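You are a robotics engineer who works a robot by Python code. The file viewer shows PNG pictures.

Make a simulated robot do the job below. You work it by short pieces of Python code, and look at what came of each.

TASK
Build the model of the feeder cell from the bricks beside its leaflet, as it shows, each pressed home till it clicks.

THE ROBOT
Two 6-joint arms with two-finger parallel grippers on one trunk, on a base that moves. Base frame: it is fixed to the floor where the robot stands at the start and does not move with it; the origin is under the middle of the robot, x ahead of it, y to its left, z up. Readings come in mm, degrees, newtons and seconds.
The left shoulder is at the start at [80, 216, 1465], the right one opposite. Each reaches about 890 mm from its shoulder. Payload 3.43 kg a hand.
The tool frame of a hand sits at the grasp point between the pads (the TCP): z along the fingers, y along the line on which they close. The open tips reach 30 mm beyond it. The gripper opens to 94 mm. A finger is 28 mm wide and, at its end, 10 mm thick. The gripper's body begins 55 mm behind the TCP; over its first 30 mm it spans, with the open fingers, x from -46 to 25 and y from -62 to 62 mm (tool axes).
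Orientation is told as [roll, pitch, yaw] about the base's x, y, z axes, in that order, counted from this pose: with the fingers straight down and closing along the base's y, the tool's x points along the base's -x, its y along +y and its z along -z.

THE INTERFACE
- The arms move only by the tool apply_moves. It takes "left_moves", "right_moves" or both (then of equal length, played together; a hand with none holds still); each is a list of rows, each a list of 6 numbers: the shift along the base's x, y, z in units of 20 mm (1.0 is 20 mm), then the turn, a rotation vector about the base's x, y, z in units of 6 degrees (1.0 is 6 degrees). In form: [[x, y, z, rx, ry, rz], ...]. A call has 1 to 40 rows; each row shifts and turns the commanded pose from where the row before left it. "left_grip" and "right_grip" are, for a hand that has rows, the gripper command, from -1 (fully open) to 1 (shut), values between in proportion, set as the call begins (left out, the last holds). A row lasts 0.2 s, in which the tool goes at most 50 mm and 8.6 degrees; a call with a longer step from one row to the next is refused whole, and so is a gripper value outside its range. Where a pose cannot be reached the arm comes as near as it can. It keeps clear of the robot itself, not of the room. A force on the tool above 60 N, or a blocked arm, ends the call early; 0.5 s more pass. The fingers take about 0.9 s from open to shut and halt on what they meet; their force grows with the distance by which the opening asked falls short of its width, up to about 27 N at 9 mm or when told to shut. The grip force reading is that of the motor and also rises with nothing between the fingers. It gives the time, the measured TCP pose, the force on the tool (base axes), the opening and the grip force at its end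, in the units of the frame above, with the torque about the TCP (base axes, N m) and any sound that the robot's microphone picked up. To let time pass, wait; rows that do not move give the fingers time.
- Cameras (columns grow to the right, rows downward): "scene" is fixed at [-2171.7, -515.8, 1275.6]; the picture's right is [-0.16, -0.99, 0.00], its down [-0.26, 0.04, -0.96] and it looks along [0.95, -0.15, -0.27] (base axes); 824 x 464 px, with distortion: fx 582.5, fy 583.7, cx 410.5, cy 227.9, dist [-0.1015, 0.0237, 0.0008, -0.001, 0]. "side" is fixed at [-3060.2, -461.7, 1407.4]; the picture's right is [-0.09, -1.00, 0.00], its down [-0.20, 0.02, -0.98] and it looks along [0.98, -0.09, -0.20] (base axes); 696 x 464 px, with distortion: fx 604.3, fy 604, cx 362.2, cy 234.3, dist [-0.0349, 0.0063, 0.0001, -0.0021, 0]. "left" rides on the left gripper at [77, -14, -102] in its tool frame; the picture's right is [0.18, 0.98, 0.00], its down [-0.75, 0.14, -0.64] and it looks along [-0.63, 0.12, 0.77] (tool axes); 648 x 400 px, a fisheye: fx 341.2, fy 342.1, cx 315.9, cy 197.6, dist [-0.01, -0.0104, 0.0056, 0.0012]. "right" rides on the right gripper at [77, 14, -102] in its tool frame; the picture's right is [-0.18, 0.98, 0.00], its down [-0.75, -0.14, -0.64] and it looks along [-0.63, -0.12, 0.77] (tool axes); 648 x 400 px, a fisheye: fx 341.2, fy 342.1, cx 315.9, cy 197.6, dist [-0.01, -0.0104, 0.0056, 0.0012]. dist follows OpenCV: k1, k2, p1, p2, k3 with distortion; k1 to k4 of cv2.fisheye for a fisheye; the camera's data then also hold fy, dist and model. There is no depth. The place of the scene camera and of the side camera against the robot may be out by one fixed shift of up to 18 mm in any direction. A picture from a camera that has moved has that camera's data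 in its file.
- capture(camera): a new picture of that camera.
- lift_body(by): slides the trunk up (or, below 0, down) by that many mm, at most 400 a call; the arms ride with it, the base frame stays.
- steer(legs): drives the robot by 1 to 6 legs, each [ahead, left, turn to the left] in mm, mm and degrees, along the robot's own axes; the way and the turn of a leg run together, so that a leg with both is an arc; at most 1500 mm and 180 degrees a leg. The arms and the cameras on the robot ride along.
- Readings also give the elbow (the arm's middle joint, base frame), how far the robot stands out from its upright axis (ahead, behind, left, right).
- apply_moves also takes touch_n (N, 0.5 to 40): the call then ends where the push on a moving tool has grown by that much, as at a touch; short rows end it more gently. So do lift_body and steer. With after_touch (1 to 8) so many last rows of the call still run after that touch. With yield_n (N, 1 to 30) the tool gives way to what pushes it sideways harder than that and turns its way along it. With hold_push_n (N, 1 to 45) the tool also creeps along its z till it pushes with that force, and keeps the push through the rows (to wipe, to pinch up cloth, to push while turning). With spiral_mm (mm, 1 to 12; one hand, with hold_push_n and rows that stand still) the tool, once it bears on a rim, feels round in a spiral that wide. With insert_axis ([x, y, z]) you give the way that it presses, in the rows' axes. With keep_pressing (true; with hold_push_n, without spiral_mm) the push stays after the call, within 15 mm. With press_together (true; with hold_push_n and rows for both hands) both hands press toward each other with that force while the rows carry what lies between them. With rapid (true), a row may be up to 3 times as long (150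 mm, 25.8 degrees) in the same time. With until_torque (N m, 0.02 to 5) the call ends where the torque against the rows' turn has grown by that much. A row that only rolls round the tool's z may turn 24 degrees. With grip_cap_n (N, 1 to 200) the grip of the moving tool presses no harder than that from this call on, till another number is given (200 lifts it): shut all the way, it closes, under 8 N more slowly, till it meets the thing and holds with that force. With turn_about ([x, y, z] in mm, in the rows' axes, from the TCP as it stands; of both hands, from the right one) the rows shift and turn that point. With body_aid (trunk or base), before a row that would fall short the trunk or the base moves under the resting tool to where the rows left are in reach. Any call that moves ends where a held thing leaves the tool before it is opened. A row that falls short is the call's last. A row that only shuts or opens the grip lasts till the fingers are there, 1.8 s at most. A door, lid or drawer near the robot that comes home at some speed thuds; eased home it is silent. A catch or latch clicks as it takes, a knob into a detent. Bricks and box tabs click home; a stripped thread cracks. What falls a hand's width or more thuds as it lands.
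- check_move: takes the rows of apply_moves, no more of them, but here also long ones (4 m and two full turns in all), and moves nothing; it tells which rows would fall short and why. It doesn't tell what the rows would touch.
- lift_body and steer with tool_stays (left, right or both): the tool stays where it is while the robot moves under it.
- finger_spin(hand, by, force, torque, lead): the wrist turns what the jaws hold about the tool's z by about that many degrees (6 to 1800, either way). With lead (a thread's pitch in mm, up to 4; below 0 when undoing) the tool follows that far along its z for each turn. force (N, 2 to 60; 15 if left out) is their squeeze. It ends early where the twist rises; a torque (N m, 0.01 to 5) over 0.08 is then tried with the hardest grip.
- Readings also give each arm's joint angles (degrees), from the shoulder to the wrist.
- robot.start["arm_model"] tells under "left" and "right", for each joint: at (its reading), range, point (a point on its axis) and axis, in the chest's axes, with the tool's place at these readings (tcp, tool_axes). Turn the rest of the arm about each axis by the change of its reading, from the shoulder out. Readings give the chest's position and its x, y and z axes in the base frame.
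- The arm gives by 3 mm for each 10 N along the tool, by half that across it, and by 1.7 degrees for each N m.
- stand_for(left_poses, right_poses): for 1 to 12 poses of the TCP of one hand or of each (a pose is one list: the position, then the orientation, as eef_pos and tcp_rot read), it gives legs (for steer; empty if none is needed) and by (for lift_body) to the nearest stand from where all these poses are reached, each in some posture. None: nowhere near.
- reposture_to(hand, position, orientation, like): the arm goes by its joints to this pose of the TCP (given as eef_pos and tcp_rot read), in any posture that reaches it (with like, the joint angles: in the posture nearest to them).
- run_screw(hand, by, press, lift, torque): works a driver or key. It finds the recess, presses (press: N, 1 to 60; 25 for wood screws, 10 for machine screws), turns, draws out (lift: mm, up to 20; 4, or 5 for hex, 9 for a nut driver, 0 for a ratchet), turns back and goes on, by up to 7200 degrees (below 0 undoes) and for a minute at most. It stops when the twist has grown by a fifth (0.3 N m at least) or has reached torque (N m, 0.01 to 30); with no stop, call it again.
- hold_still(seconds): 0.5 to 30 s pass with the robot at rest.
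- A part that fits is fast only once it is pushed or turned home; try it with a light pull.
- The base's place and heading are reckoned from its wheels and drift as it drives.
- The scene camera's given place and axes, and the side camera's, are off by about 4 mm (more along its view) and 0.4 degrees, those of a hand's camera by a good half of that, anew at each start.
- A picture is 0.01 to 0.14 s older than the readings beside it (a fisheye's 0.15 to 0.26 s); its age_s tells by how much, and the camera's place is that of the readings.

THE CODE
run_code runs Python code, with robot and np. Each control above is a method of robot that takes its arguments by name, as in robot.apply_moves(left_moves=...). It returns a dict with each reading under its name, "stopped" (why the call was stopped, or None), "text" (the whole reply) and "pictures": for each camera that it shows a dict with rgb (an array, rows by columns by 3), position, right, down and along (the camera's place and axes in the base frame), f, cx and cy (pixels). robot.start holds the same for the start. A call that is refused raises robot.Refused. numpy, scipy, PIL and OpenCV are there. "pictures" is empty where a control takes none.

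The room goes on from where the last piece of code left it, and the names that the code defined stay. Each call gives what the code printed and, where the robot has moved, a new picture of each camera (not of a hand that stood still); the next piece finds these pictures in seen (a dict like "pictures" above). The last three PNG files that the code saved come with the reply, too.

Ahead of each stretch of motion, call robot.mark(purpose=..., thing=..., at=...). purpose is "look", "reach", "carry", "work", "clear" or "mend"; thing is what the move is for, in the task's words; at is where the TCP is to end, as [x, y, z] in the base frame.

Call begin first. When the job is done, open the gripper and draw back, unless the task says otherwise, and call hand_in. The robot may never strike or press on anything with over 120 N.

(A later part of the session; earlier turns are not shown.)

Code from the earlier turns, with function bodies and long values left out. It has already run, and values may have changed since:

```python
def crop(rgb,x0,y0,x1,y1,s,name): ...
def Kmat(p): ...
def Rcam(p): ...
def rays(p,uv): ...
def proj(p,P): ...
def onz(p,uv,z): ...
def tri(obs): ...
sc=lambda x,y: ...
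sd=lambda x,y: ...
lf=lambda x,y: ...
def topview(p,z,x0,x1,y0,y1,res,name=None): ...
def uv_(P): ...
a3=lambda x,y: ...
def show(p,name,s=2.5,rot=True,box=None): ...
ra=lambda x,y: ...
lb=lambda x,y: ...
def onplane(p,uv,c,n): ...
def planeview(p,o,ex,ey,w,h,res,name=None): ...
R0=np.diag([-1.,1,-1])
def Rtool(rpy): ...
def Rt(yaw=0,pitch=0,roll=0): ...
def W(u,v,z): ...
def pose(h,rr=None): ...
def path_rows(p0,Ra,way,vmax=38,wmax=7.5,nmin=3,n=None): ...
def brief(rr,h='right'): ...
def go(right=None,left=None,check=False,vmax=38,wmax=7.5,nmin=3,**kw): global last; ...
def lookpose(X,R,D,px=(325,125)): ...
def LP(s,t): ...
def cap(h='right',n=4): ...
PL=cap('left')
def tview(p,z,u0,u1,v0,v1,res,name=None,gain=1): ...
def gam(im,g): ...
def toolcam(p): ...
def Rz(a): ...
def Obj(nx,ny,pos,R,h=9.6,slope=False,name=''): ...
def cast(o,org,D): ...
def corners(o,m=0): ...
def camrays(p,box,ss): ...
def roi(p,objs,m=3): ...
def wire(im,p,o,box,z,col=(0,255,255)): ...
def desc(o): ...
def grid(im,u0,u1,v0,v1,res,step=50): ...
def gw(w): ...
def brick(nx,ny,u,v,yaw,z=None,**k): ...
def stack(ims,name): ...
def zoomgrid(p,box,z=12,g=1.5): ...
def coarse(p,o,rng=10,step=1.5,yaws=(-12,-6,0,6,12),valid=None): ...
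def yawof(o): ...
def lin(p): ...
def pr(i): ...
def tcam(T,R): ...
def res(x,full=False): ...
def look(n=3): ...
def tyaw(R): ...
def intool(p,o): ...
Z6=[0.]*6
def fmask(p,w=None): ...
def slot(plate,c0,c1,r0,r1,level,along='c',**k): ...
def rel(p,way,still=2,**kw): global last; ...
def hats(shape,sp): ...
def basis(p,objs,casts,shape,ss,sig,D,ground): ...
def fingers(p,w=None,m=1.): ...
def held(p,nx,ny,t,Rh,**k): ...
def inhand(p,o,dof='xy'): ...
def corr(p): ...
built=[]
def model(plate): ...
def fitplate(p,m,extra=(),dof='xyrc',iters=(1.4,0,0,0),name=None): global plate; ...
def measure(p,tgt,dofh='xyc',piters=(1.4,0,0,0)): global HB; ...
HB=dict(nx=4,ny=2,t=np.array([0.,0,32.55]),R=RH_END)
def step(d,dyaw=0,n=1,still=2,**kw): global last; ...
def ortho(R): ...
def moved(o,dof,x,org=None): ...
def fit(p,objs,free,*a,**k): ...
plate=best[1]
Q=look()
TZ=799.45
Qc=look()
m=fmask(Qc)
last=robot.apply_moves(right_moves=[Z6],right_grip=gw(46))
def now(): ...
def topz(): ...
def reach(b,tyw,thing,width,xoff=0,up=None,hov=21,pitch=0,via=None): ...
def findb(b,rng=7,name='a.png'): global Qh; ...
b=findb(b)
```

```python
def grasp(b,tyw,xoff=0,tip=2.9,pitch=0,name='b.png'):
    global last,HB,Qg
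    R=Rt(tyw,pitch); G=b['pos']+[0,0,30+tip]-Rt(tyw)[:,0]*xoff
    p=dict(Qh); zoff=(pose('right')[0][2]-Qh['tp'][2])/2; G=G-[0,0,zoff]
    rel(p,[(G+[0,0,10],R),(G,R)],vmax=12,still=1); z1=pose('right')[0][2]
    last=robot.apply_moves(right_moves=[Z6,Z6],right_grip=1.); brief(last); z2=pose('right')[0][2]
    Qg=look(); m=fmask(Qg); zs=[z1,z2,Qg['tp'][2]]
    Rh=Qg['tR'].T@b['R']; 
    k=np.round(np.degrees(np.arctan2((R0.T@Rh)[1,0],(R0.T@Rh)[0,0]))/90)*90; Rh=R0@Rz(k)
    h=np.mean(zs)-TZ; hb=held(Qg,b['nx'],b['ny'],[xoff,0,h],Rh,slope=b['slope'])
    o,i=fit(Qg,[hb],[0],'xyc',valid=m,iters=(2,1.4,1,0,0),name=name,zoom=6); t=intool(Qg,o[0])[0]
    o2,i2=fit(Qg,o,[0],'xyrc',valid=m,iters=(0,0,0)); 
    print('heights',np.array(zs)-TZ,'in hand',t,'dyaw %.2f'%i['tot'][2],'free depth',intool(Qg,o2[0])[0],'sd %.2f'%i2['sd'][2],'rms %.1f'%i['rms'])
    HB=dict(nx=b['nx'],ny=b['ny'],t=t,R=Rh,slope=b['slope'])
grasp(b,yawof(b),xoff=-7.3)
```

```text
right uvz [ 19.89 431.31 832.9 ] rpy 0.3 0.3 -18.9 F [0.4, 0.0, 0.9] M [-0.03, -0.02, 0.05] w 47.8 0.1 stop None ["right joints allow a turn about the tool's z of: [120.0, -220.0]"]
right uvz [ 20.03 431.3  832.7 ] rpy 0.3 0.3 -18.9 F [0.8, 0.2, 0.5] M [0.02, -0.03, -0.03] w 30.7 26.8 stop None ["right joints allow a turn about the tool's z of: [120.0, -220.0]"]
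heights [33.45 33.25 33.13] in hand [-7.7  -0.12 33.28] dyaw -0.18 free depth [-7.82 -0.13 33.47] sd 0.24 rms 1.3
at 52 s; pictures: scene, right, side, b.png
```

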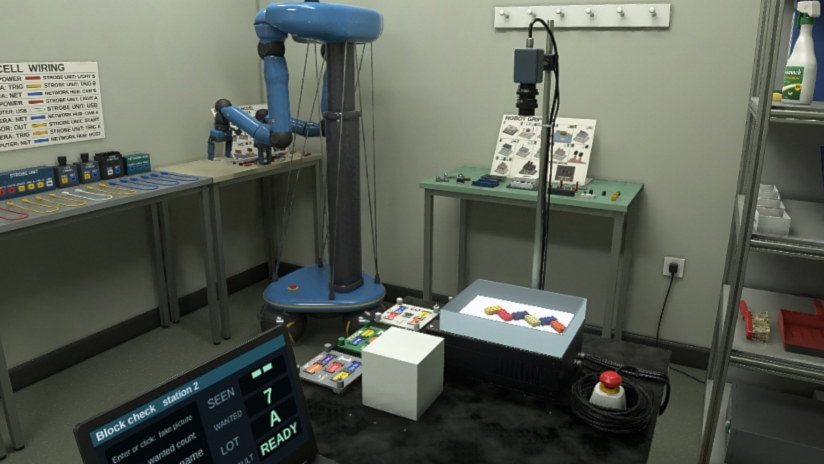

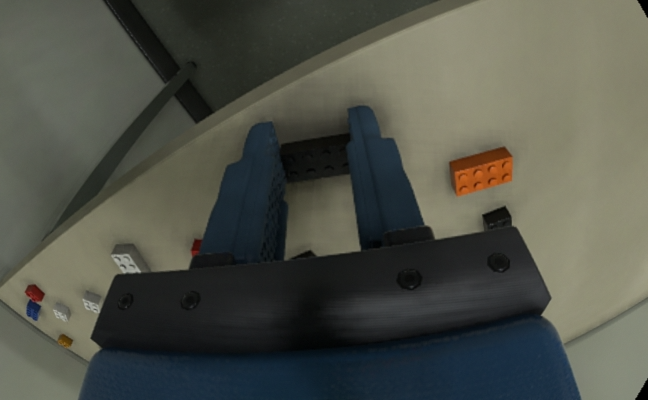

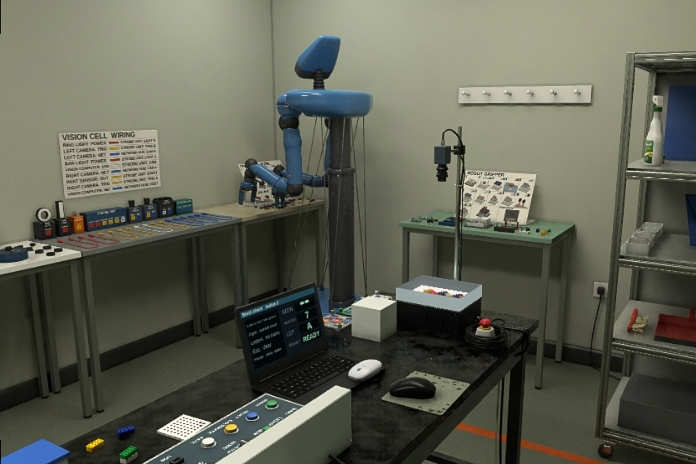

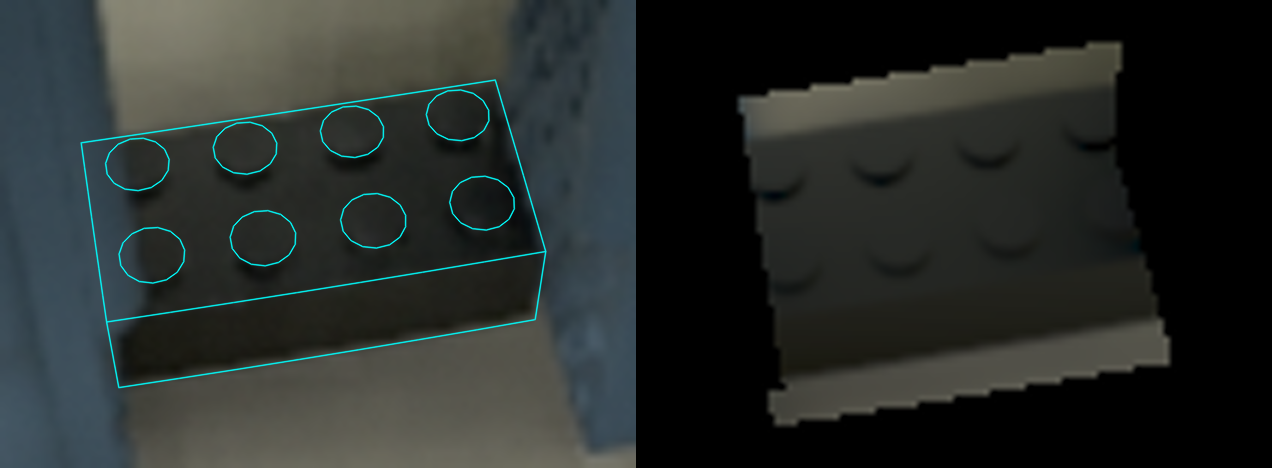

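```python
plate['pos']=W(131.6,242.0,TZ)
def carry(tgt,tyw_rel,thing,gap=5.5,off=(0,0),pitch=0,up=None,via=None):
    """tyw_rel: tool yaw against the plate; off: (away, left) on the plate"""
    global TGT; TGT=tgt
    pl_=dict(plate); pl_['pos']=np.r_[plate['pos'][:2],TZ]
    tg=slot(pl_,*tgt); R=Rt(yawof(plate)+tyw_rel,pitch); G=tg['pos']-R@HB['t']
    H=G+[0,0,gap]+plate['R']@[-off[1],off[0],0]; p=now()
    zc=max(topz()+HB['t'][2]+12,H[2]+12) if up is None else up
    robot.mark(purpose='carry',thing=thing,at=G.round().tolist())
    way=[(np.r_[p['tp'][:2],zc+8],p['tR'])]+(via or [])+[(np.r_[H[:2],zc+8],R),(H,R)]
    rel(p,way,vmax=30)
carry((3,7,8,10,0),0,'second black 2x4 brick',off=(-3.5,0))
Q=look(); d,dy,hb=measure(Q,TGT,piters=(2,1.4,0,0,0))
```

```text
right uvz [ 91.12 260.01 841.3 ] rpy -0.3 -0.1 -2.5 F [-0.3, -0.4, 0.4] M [0.01, 0.01, 0.01] w 30.7 26.7 stop None ["right joints allow a turn about the tool's z of: [170.0, -170.0]"]
plate uvz [132.8  242.24 799.6 ] yaw -2.44 tilt [0. 0.] last [ 0.    0.01 -0.01  0.  ] rms 1.9
held [-7.71 -0.19 33.28] was [-7.7  -0.12 33.28] dyaw -0.19 rms 1.2
to go u 3.37 v 0.48 z -6.08 yaw 0.24
at 55 s; pictures: scene, right, side, a.png
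```

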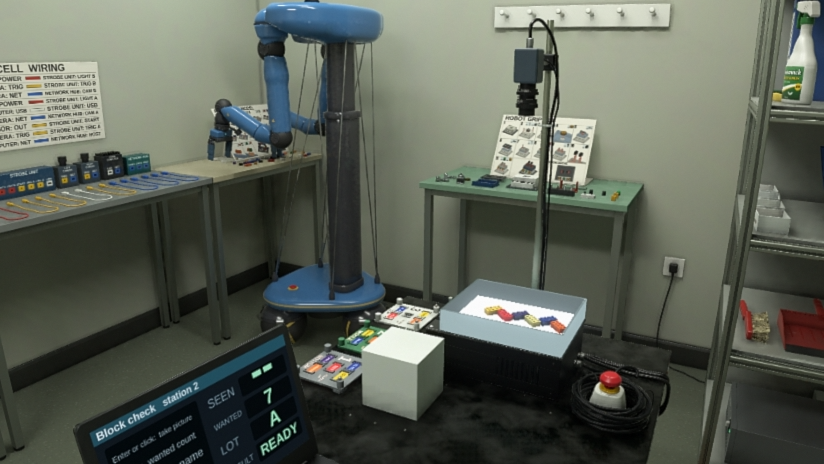

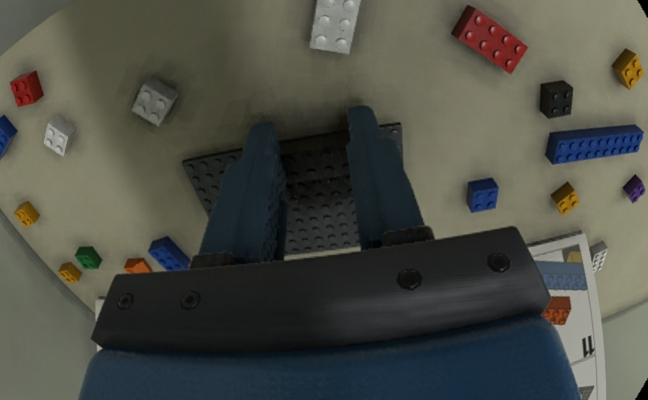

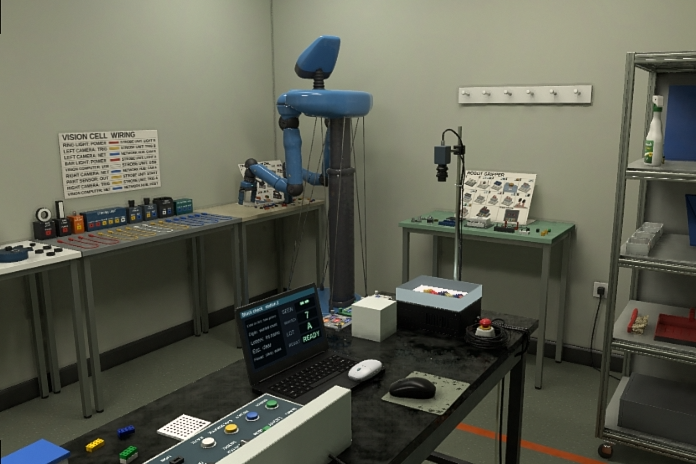

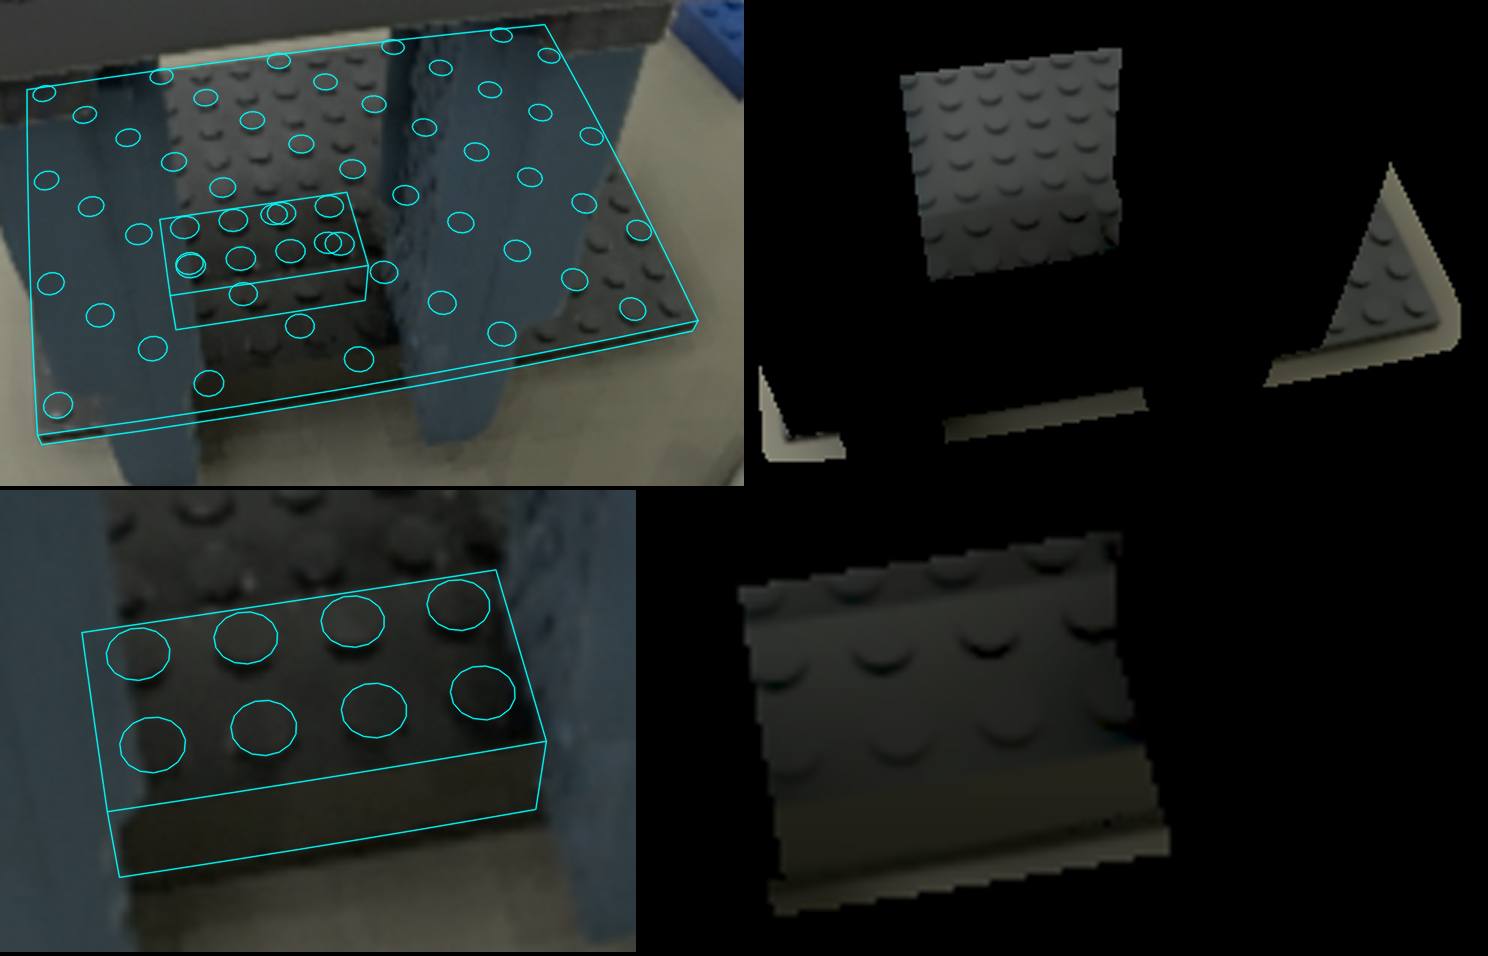

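```python
step([d[0],d[1],d[2]+2.7],dy)
Q=look(); d,dy,hb=measure(Q,TGT,piters=(1.4,0,0))
```

```text
right uvz [ 91.57 260.73 837.4 ] rpy -0.3 -0.1 -2.5 F [1.0, -0.4, -0.4] M [0.0, -0.01, -0.03] w 30.7 26.5 stop None ["right joints allow a turn about the tool's z of: [170.0, -170.0]"]
plate uvz [132.16 242.77 801.5 ] yaw -2.51 tilt [0. 0.] last [ 0.01  0.06 -0.08 -0.01] rms 1.9
held [-7.71 -0.17 33.27] was [-7.7  -0.12 33.28] dyaw -0.33 rms 1.2
to go u 0.57 v 0.49 z -2.21 yaw 0.37
at 55 s; pictures: scene, right, side, a.png
```

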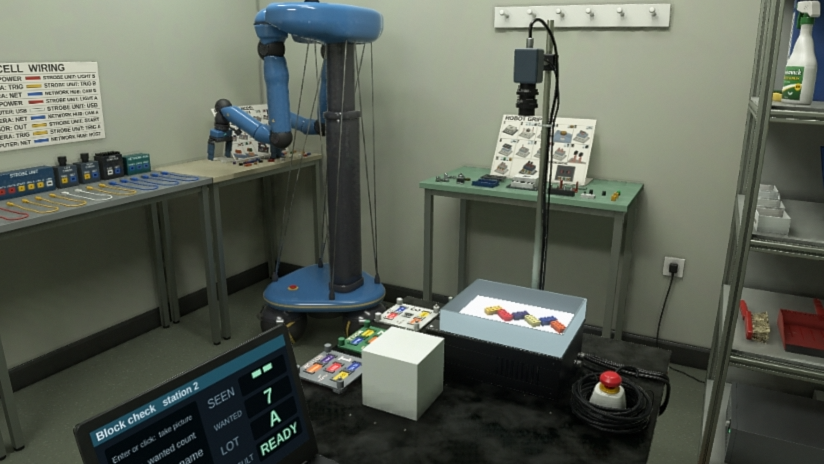

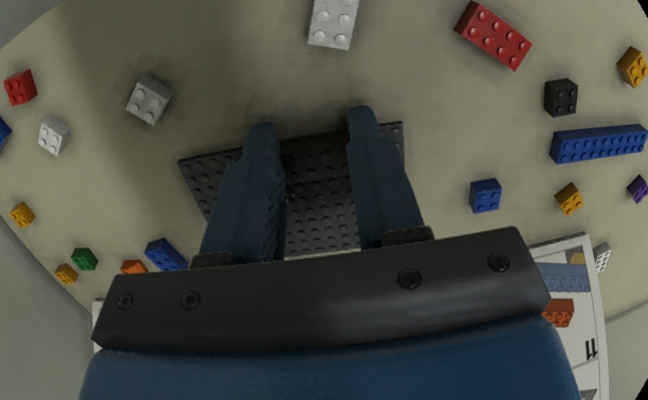

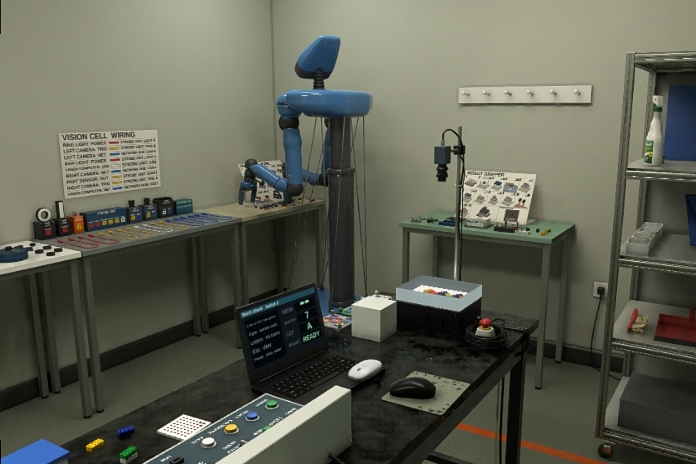

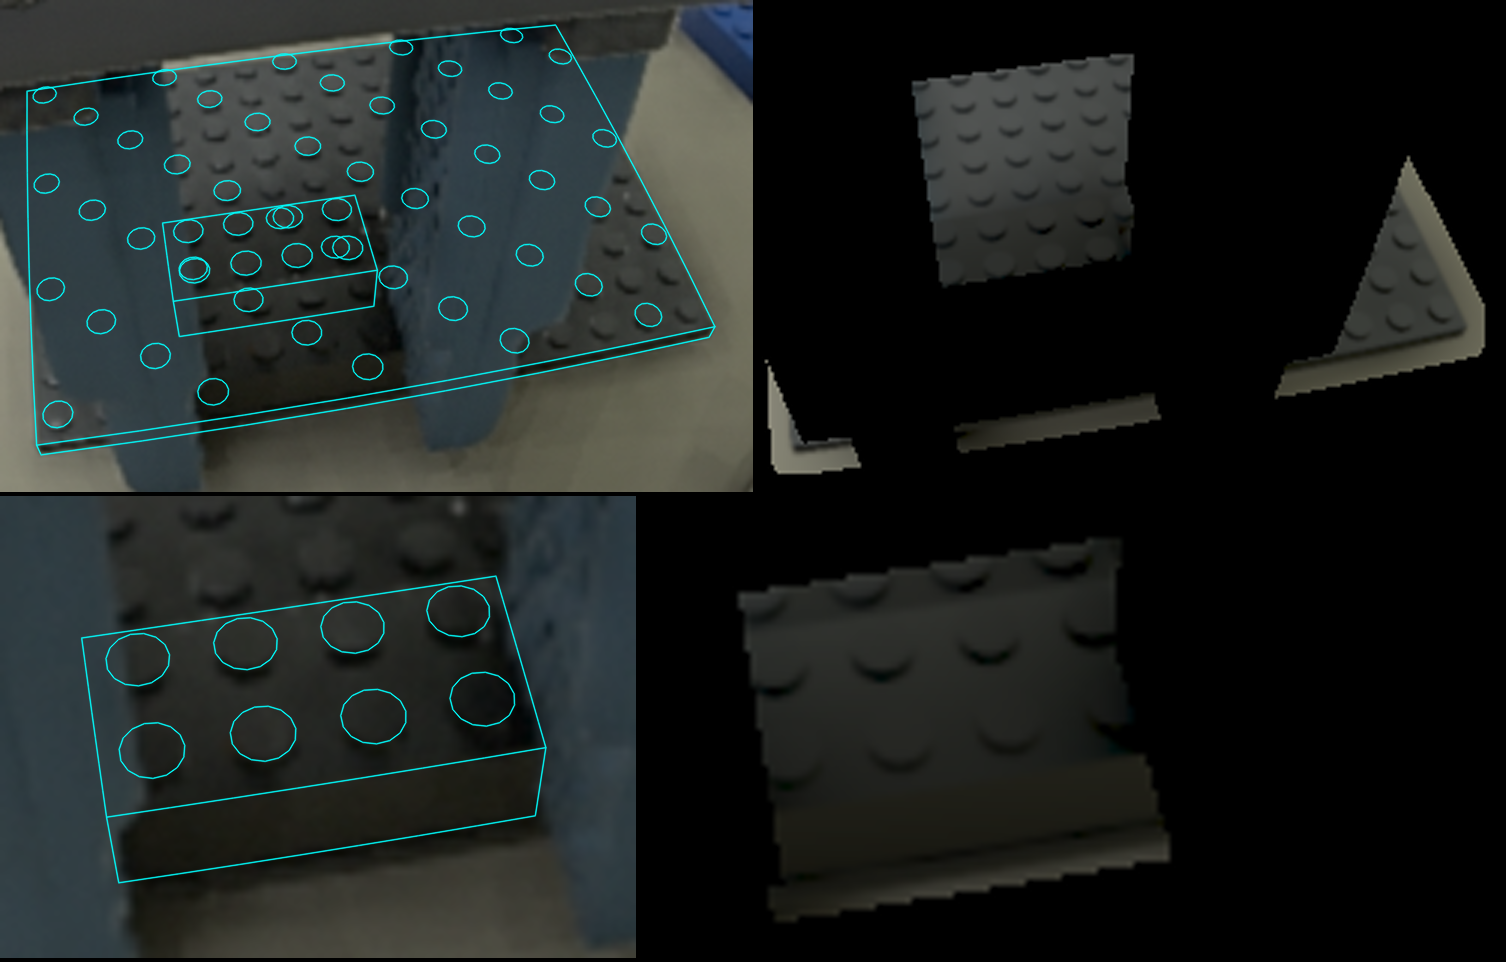

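```python
def settle(d,dy=0,f=3,k=1.,still=3,**kw):
    global last
    rows=[[k*d[0]/20,k*d[1]/20,0,0,0,dy/6]]+[Z6]*still
    last=robot.apply_moves(right_moves=[[float(x) for x in r_] for r_ in rows],hold_push_n=f,**kw); brief(last)
robot.mark(purpose='work',thing='second black 2x4 brick',at=(Q['tp']+d).round().tolist())
settle(d,dy*.5)
Q=look(); d,dy,hb=measure(Q,TGT,piters=(1.4,0,0,0))
```

```text
right uvz [ 93.09 260.9  836.2 ] rpy -0.1 -0.2 -2.0 F [0.0, -0.3, 2.6] M [0.03, 0.02, -0.03] w 30.7 27.0 stop None ["right joints allow a turn about the tool's z of: [170.0, -170.0]"]
plate uvz [131.66 242.72 800.28] yaw -2.26 tilt [0. 0.] last [-0.05 -0.05 -0.05  0.03] rms 2.0
held [-7.69 -0.15 33.27] was [-7.7  -0.12 33.28] dyaw -0.28 rms 1.2
to go u 0.04 v 0.03 z -1.34 yaw 0.15
at 56 s; pictures: scene, side, a.png
```

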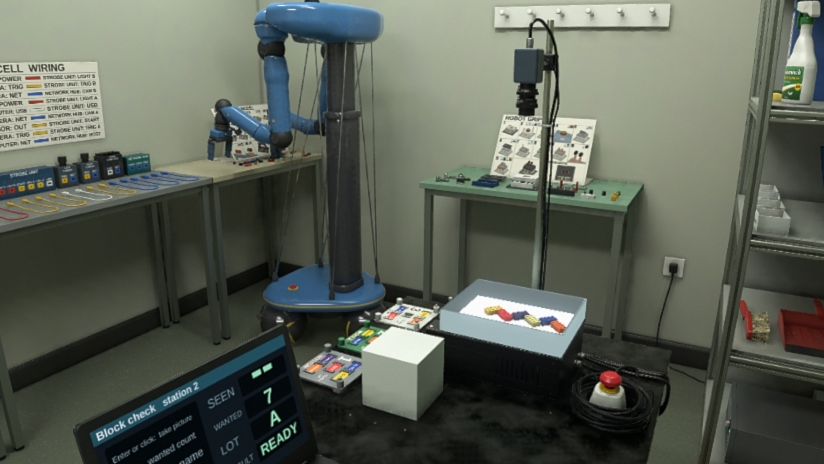

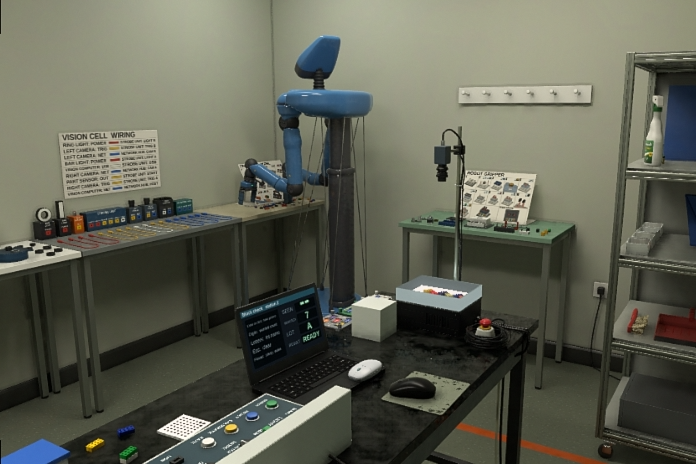

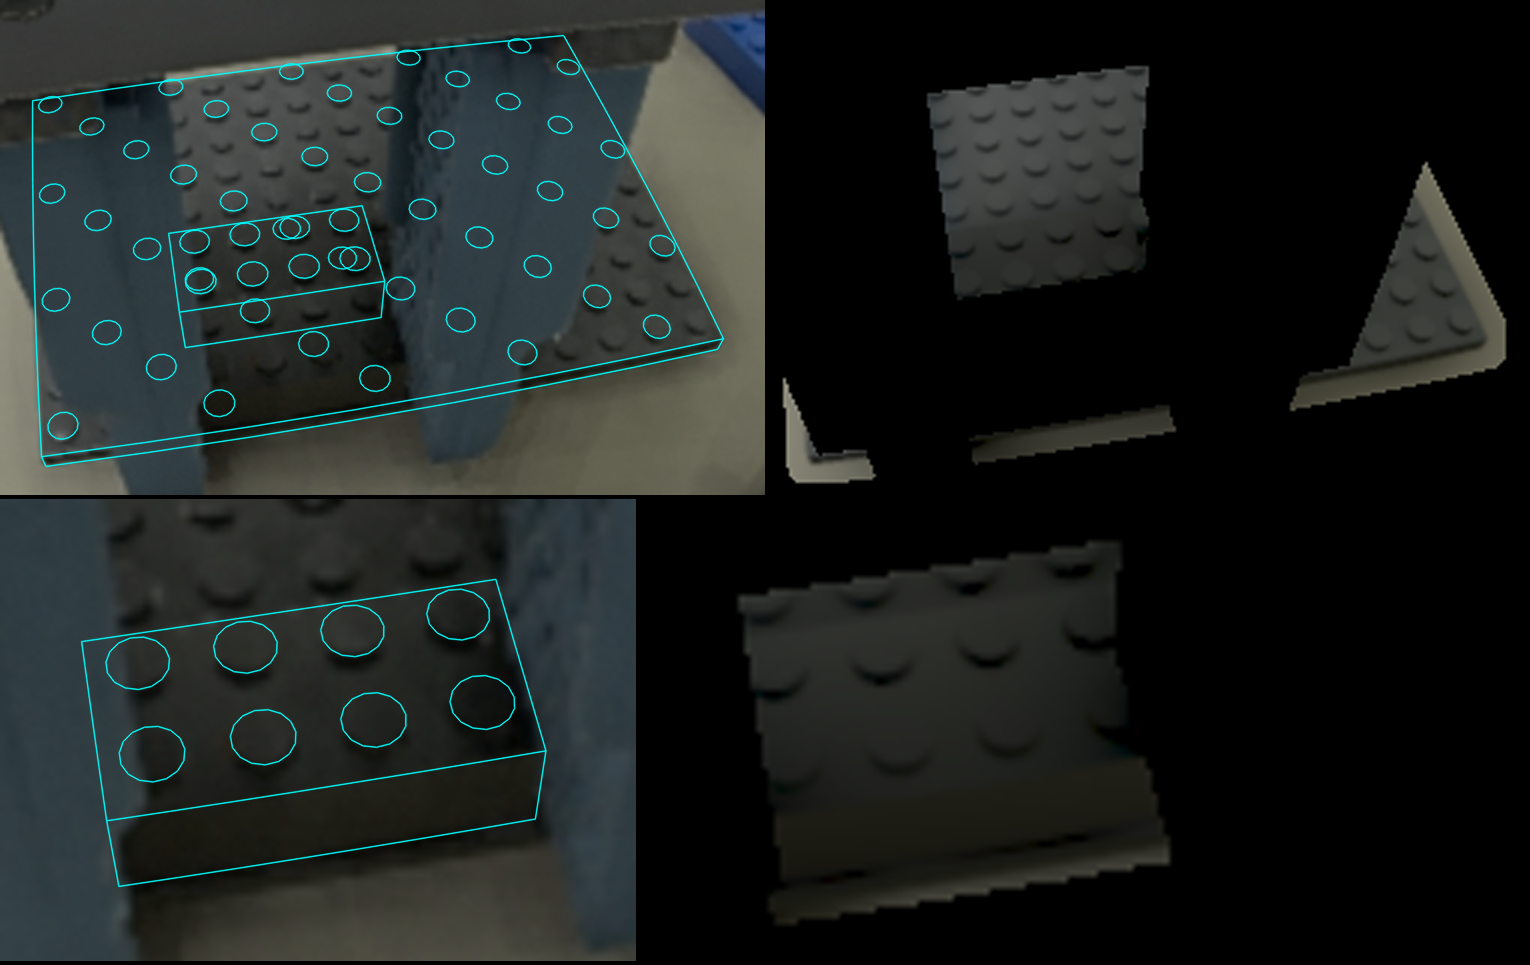

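```python
def press(f=30,n=5,**kw):
    global last,Q,d,dy,hb
    last=robot.apply_moves(right_moves=[Z6]*n,hold_push_n=f,**kw); brief(last); ok='click' in last['text']
    last=robot.apply_moves(right_moves=[Z6]*4,hold_push_n=1.5,**kw); brief(last); ok=ok or 'click' in last['text']
    Q=look(); d,dy,hb=measure(Q,TGT,piters=(2,1.4,0,0,0)); print('CLICK' if ok else 'no click'); return ok
press()
```

```text
right uvz [ 93.29 261.94 834.2 ] rpy -0.3 -0.9 -2.0 F [-1.3, -5.5, 30.5] M [0.0, -0.03, -0.04] w 30.7 27.0 stop None ["right joints allow a turn about the tool's z of: [170.0, -170.0]"]
right uvz [ 93.72 261.89 834.4 ] rpy -0.1 -0.3 -2.1 F [0.2, -0.6, 0.6] M [0.01, -0.07, 0.0] w 30.9 27.0 stop None ["right joints allow a turn about the tool's z of: [170.0, -170.0]", 'heard: click']
plate uvz [132.28 243.61 800.04] yaw -2.11 tilt [0. 0.] last [ 0.   -0.    0.   -0.01] rms 1.9
held [-7.9  -0.17 33.28] was [-7.7  -0.12 33.28] dyaw -0.44 rms 1.2
to go u -0.38 v 0.14 z 0.38 yaw 0.35
CLICK
at 59 s; pictures: scene, side, a.png
```

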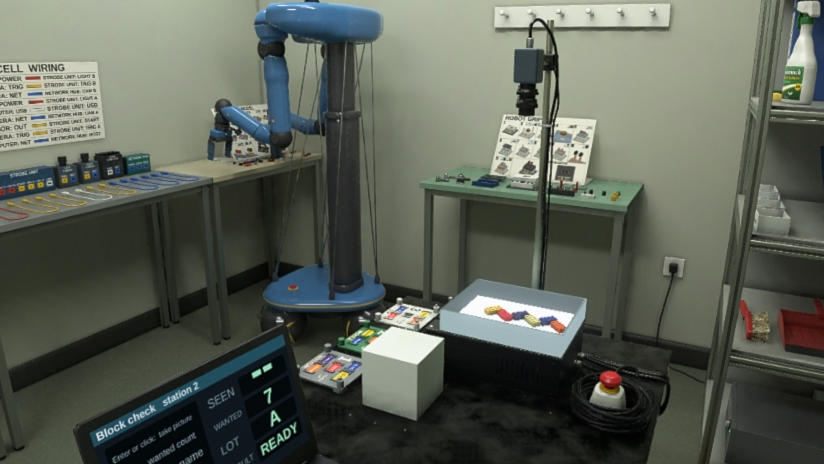

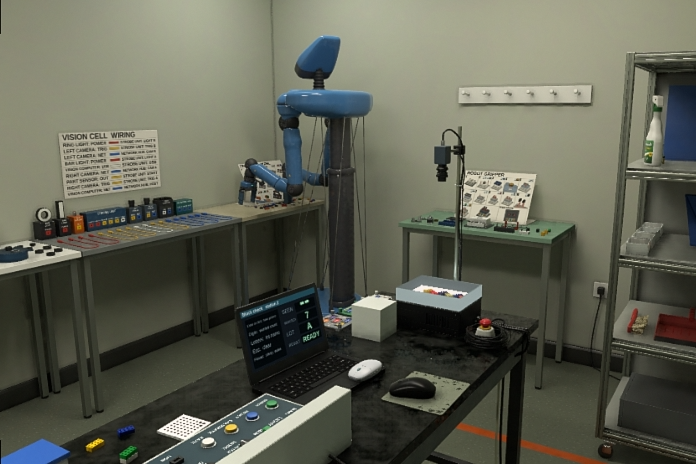

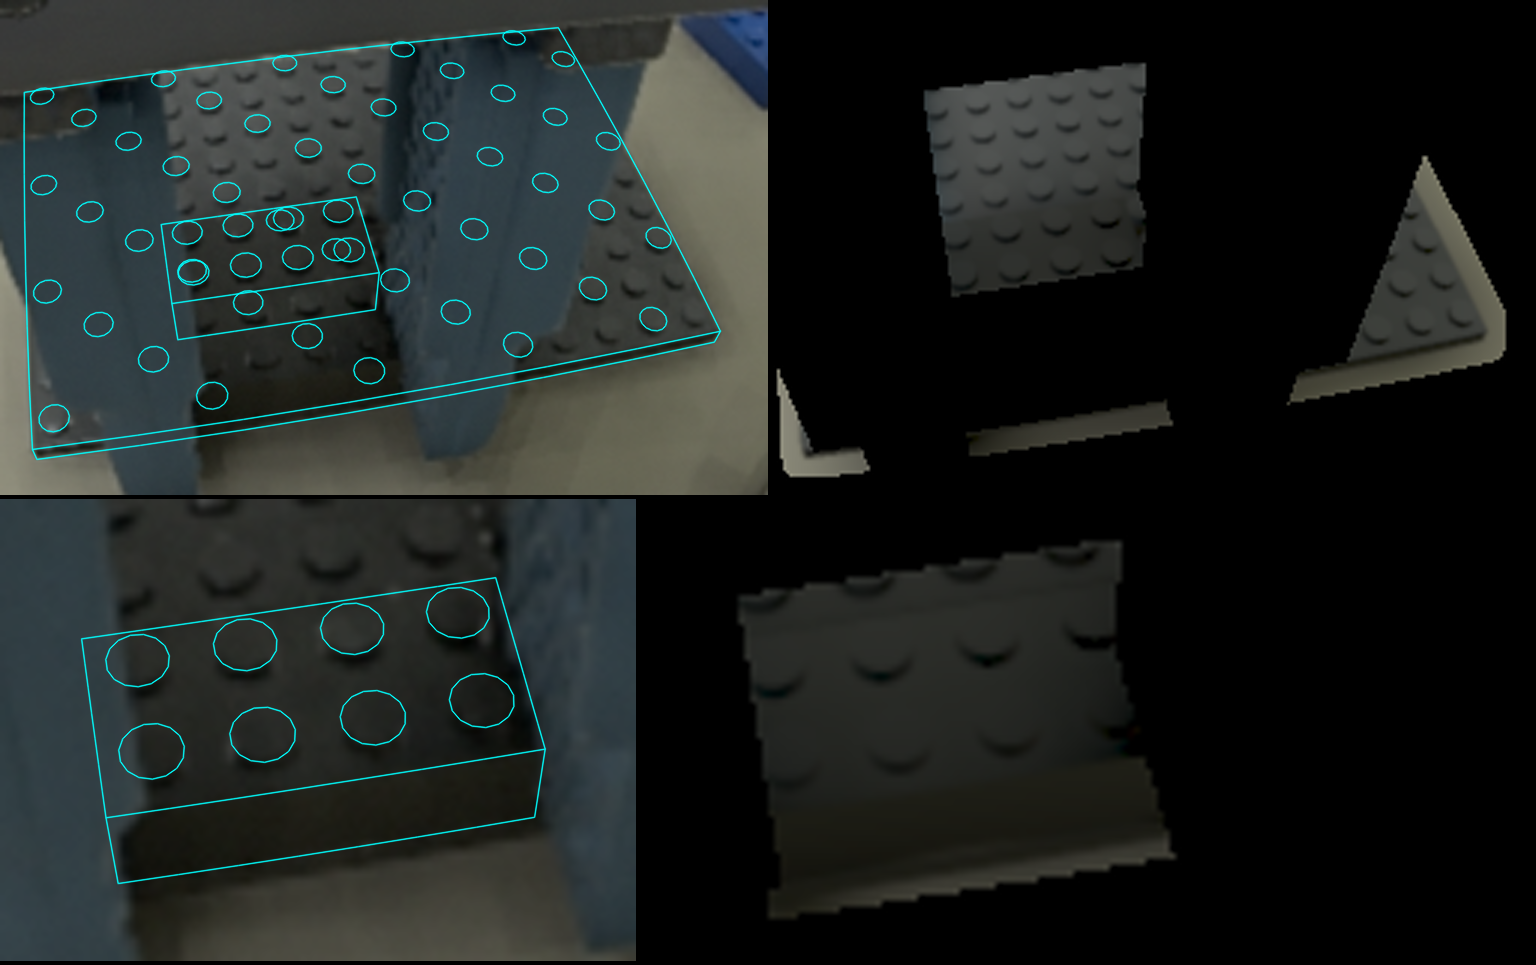

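```python
def pull():
    global Q,d,dy,hb,plate
    d0=d.copy(); p0=dict(plate); step([0,0,2.6]); plate=dict(plate,pos=plate['pos']+[0,0,2])
    Q=look(); d,dy,hb=measure(Q,TGT,piters=(2.5,1.4,0,0,0)); ok=abs(d[2]-d0[2])<.7; print('holds' if ok else 'FREED',d-d0)
    if ok: step([0,0,-2.2],still=0); plate=dict(plate,pos=np.r_[plate['pos'][:2],TZ])
    return ok
def release(thing,width,kw={}):
    global last,plate
    built.append(tuple(TGT)+(kw,)); plate=dict(plate,pos=np.r_[plate['pos'][:2],TZ])
    robot.mark(purpose='clear',thing=thing,at=(pose('right')[0]+[0,0,25]).round().tolist())
    last=robot.apply_moves(right_moves=[Z6],right_grip=gw(width)); brief(last)
b=brick(4,2,40,281,70); m=fmask(Q); o,i=fit(Q,[coarse(Q,b,9,valid=m)],[0],'xyc',valid=m); print(desc(o[0]),i['rms']); b=o[0]
if pull():
    release('second black 2x4 brick',40)
    reach(b,yawof(b)-90,'first white 2x4 brick',34)
    b=findb(b)
```

```text
uvz [ 36.65 280.86 799.45] yaw 67.48 tilt [0. 0.] 3.4858147679167253
right uvz [ 92.06 260.1  837.8 ] rpy 0.0 -0.2 -2.1 F [0.3, 0.5, 0.0] M [0.01, 0.0, -0.04] w 30.9 26.9 stop None ["right joints allow a turn about the tool's z of: [170.0, -170.0]"]
plate uvz [131.87 243.14 801.34] yaw -2.12 tilt [0. 0.] last [ 0.   -0.    0.01 -0.  ] rms 1.9
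held [-7.9  -0.19 33.27] was [-7.7  -0.12 33.28] dyaw -0.41 rms 1.1
to go u -0.35 v 0.18 z 0.24 yaw 0.27
holds [-0.01  0.05 -0.14]
right uvz [ 92.79 260.79 835.1 ] rpy -0.1 -0.2 -2.1 F [0.3, -0.1, 0.4] M [0.0, -0.01, 0.0] w 30.9 27.1 stop None ["right joints allow a turn about the tool's z of: [170.0, -170.0]"]
right uvz [ 92.91 260.63 834.8 ] rpy -0.1 -0.2 -2.1 F [0.5, -0.3, -0.4] M [-0.02, 0.01, 0.0] w 39.6 0.1 stop None ["right joints allow a turn about the tool's z of: [170.0, -170.0]"]
right uvz [ 37.9 280.3 853.6] rpy -0.2 0.2 -22.5 F [0.2, -0.3, -0.5] M [0.01, -0.01, -0.02] w 33.7 0.2 stop None ["right joints allow a turn about the tool's z of: [140.0, -190.0]"]
brick uvz [ 35.26 269.17 799.45] yaw 81.52 tilt [0. 0.] | free depth uvz [ 37.55 267.52 794.45] yaw 82.27 tilt [0. 0.] rms 5.4 tp [ 38.48 280.98 853.7 ]
at 62 s; pictures: scene, right, side, a.png
```

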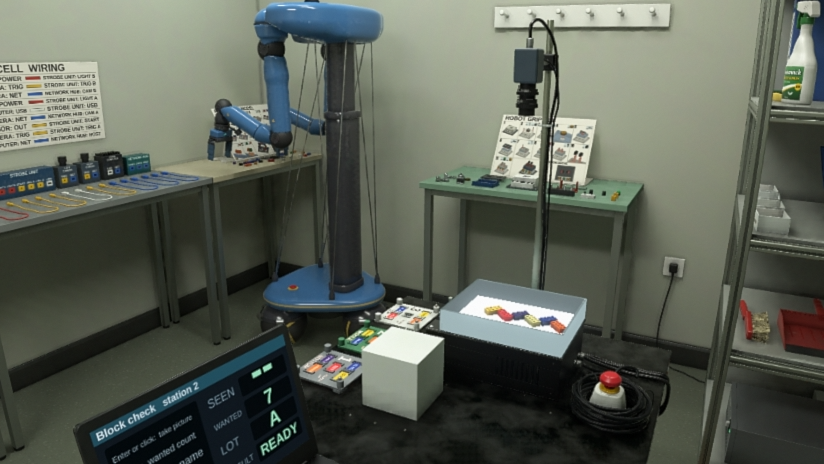

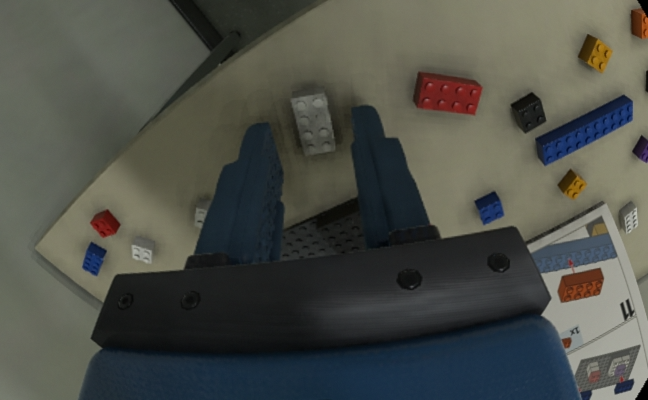

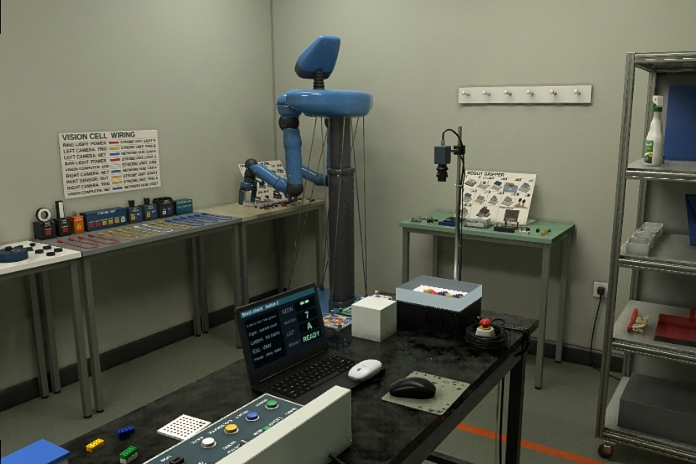

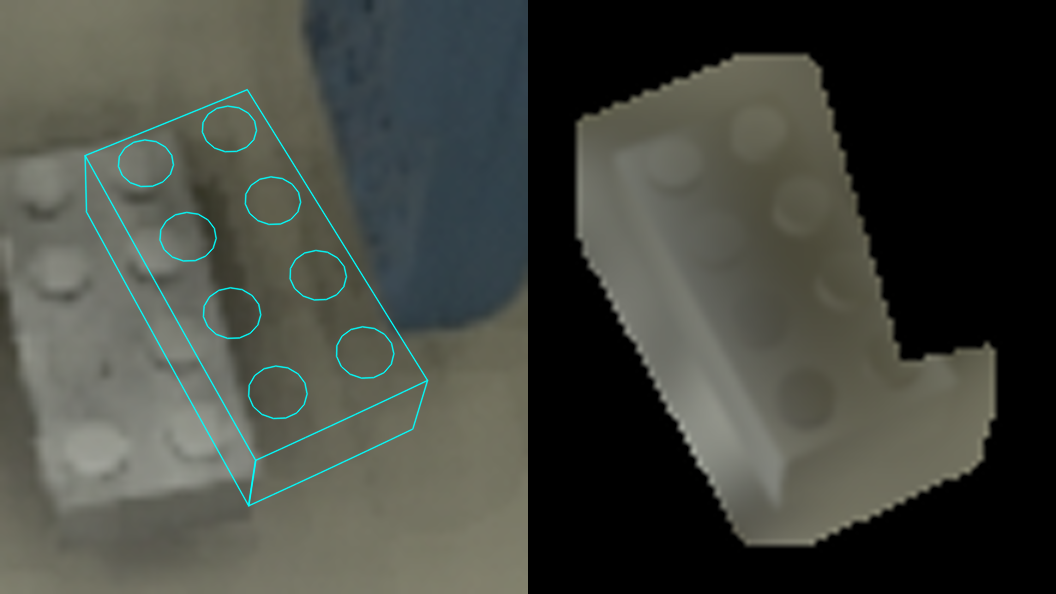

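```python
def findb(b,rng=7,name='a.png',fresh=True):
    global Qh
    if fresh: Qh=look()
    m=fmask(Qh); cands=[b]+([coarse(Qh,b,rng,valid=m)] if rng else []); res=[]
    for c_ in cands:
        o,i=fit(Qh,[c_],[0],'xyc',valid=m,iters=(2.5,2,1.4,1,0)); res.append((i['rms'],o))
    print('rms',[round(x[0],1) for x in res],[uv_(x[1][0]['pos'])[0][:2] for x in res])
    o=min(res,key=lambda x:x[0])[1]
    o2,i=fit(Qh,o,[0],'xyrc',valid=m,iters=(0,0,0),name=name,zoom=6)
    print('brick',desc(o[0]),'| free depth',desc(o2[0]),'rms %.1f'%i['rms'],'tp',uv_(Qh['tp'])[0])
    return o[0]
b=findb(brick(4,2,36.7,280.9,67.5),0,fresh=False)
```

```text
rms [3.7] [array([ 37.85, 280.56])]
brick uvz [ 37.85 280.56 799.45] yaw 67.28 tilt [0. 0.] | free depth uvz [ 38.24 280.31 798.5 ] yaw 67.36 tilt [0. 0.] rms 3.7 tp [ 38.48 280.98 853.7 ]
at 62 s; pictures: a.png
```

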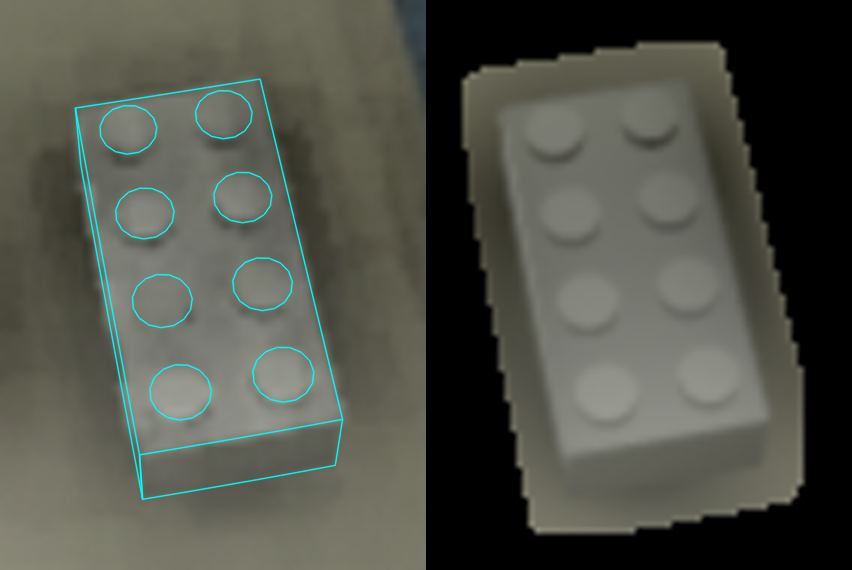

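```python
def grasp(b,tyw,xoff=0,tip=3.0,pitch=0,name='b.png',zb=0.):
    global last,HB,Qg,Qb
    R=Rt(tyw,pitch); G=b['pos']+[0,0,tip]-Rt(tyw)[:,0]*xoff-R[:,2]*30
    p=dict(Qh); zoff=(pose('right')[0][2]-Qh['tp'][2])/2; G=G-[0,0,zoff]
    rel(p,[(G+[0,0,10],R),(G,R)],vmax=12,still=2); z1=pose('right')[0][2]
    Qb=look(); m=fmask(Qb)
    o,i0=fit(Qb,[b],[0],'xyc',valid=m,iters=(2,1.4,1,0)); o,i0=fit(Qb,o,[0],'xyrc',valid=m,iters=(0,0,0),name='',zoom=6); b0=o[0]
    hv=Qb['tp'][2]-b0['pos'][2]; print('before closing',intool(Qb,b0)[0],'dyaw %.2f'%((yawof(b0)-tyaw(Qb['tR'])+45)%90-45),'rms %.1f'%i0['rms'])
    last=robot.apply_moves(right_moves=[Z6,Z6],right_grip=1.); brief(last); z2=pose('right')[0][2]
    Qg=look(); m=fmask(Qg); zs=np.array([(z1+z2)/2,Qb['tp'][2],Qg['tp'][2]])-TZ
    Rl=Rt(tyw).T@b['R']; k=np.round(np.degrees(np.arctan2((R0.T@Rl)[1,0],(R0.T@Rl)[0,0]))/90)*90
    Rh=R.T@Rt(tyw)@R0@Rz(k)
    h=.5*np.mean(zs)+.5*(hv+zb); rw=b0['pos']-Qb['tp']; ray=b0['pos']-Qb['position']; rw=rw+ray*((-h-rw[2])/ray[2])
    t0=Qb['tR'].T@rw; t0[1]=0
    hb=held(Qg,b['nx'],b['ny'],t0,Rh,slope=b['slope'])
    o,i=fit(Qg,[hb],[0],'xyc',valid=m,iters=(1.4,1,0,0),name='',zoom=6,prior=[1,1,.5]); t=intool(Qg,o[0])[0]
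    stack([i0['img'],i['img']],name)
    print('heights',zs,'by size %.2f'%hv,'expected',t0,'in hand',t,'dyaw %.2f'%i['tot'][2],'sd',i['sd'],'rms %.1f'%i['rms'])
    HB=dict(nx=b['nx'],ny=b['ny'],t=t,R=Rh,slope=b['slope'])
grasp(b,yawof(b)-90,zb=-.5)
```

```text
right uvz [ 36.16 278.95 831.8 ] rpy -0.1 0.2 -22.9 F [0.5, 0.5, -0.4] M [-0.01, -0.01, 0.02] w 33.7 0.2 stop None ["right joints allow a turn about the tool's z of: [140.0, -190.0]"]
before closing [-3.68  0.28 34.69] dyaw 0.05 rms 4.3
right uvz [ 36.34 280.36 832.7 ] rpy 0.2 -0.1 -22.9 F [1.4, 0.0, 1.5] M [-0.03, 0.0, -0.04] w 14.8 26.7 stop None ["right joints allow a turn about the tool's z of: [140.0, -190.0]"]
heights [32.8  32.25 34.48] by size 34.70 expected [-3.09  0.   33.68] in hand [-4.57  0.5  33.68] dyaw 0.05 sd [0.07 0.08 0.36] rms 4.2
at 65 s; pictures: scene, right, side, b.png
```

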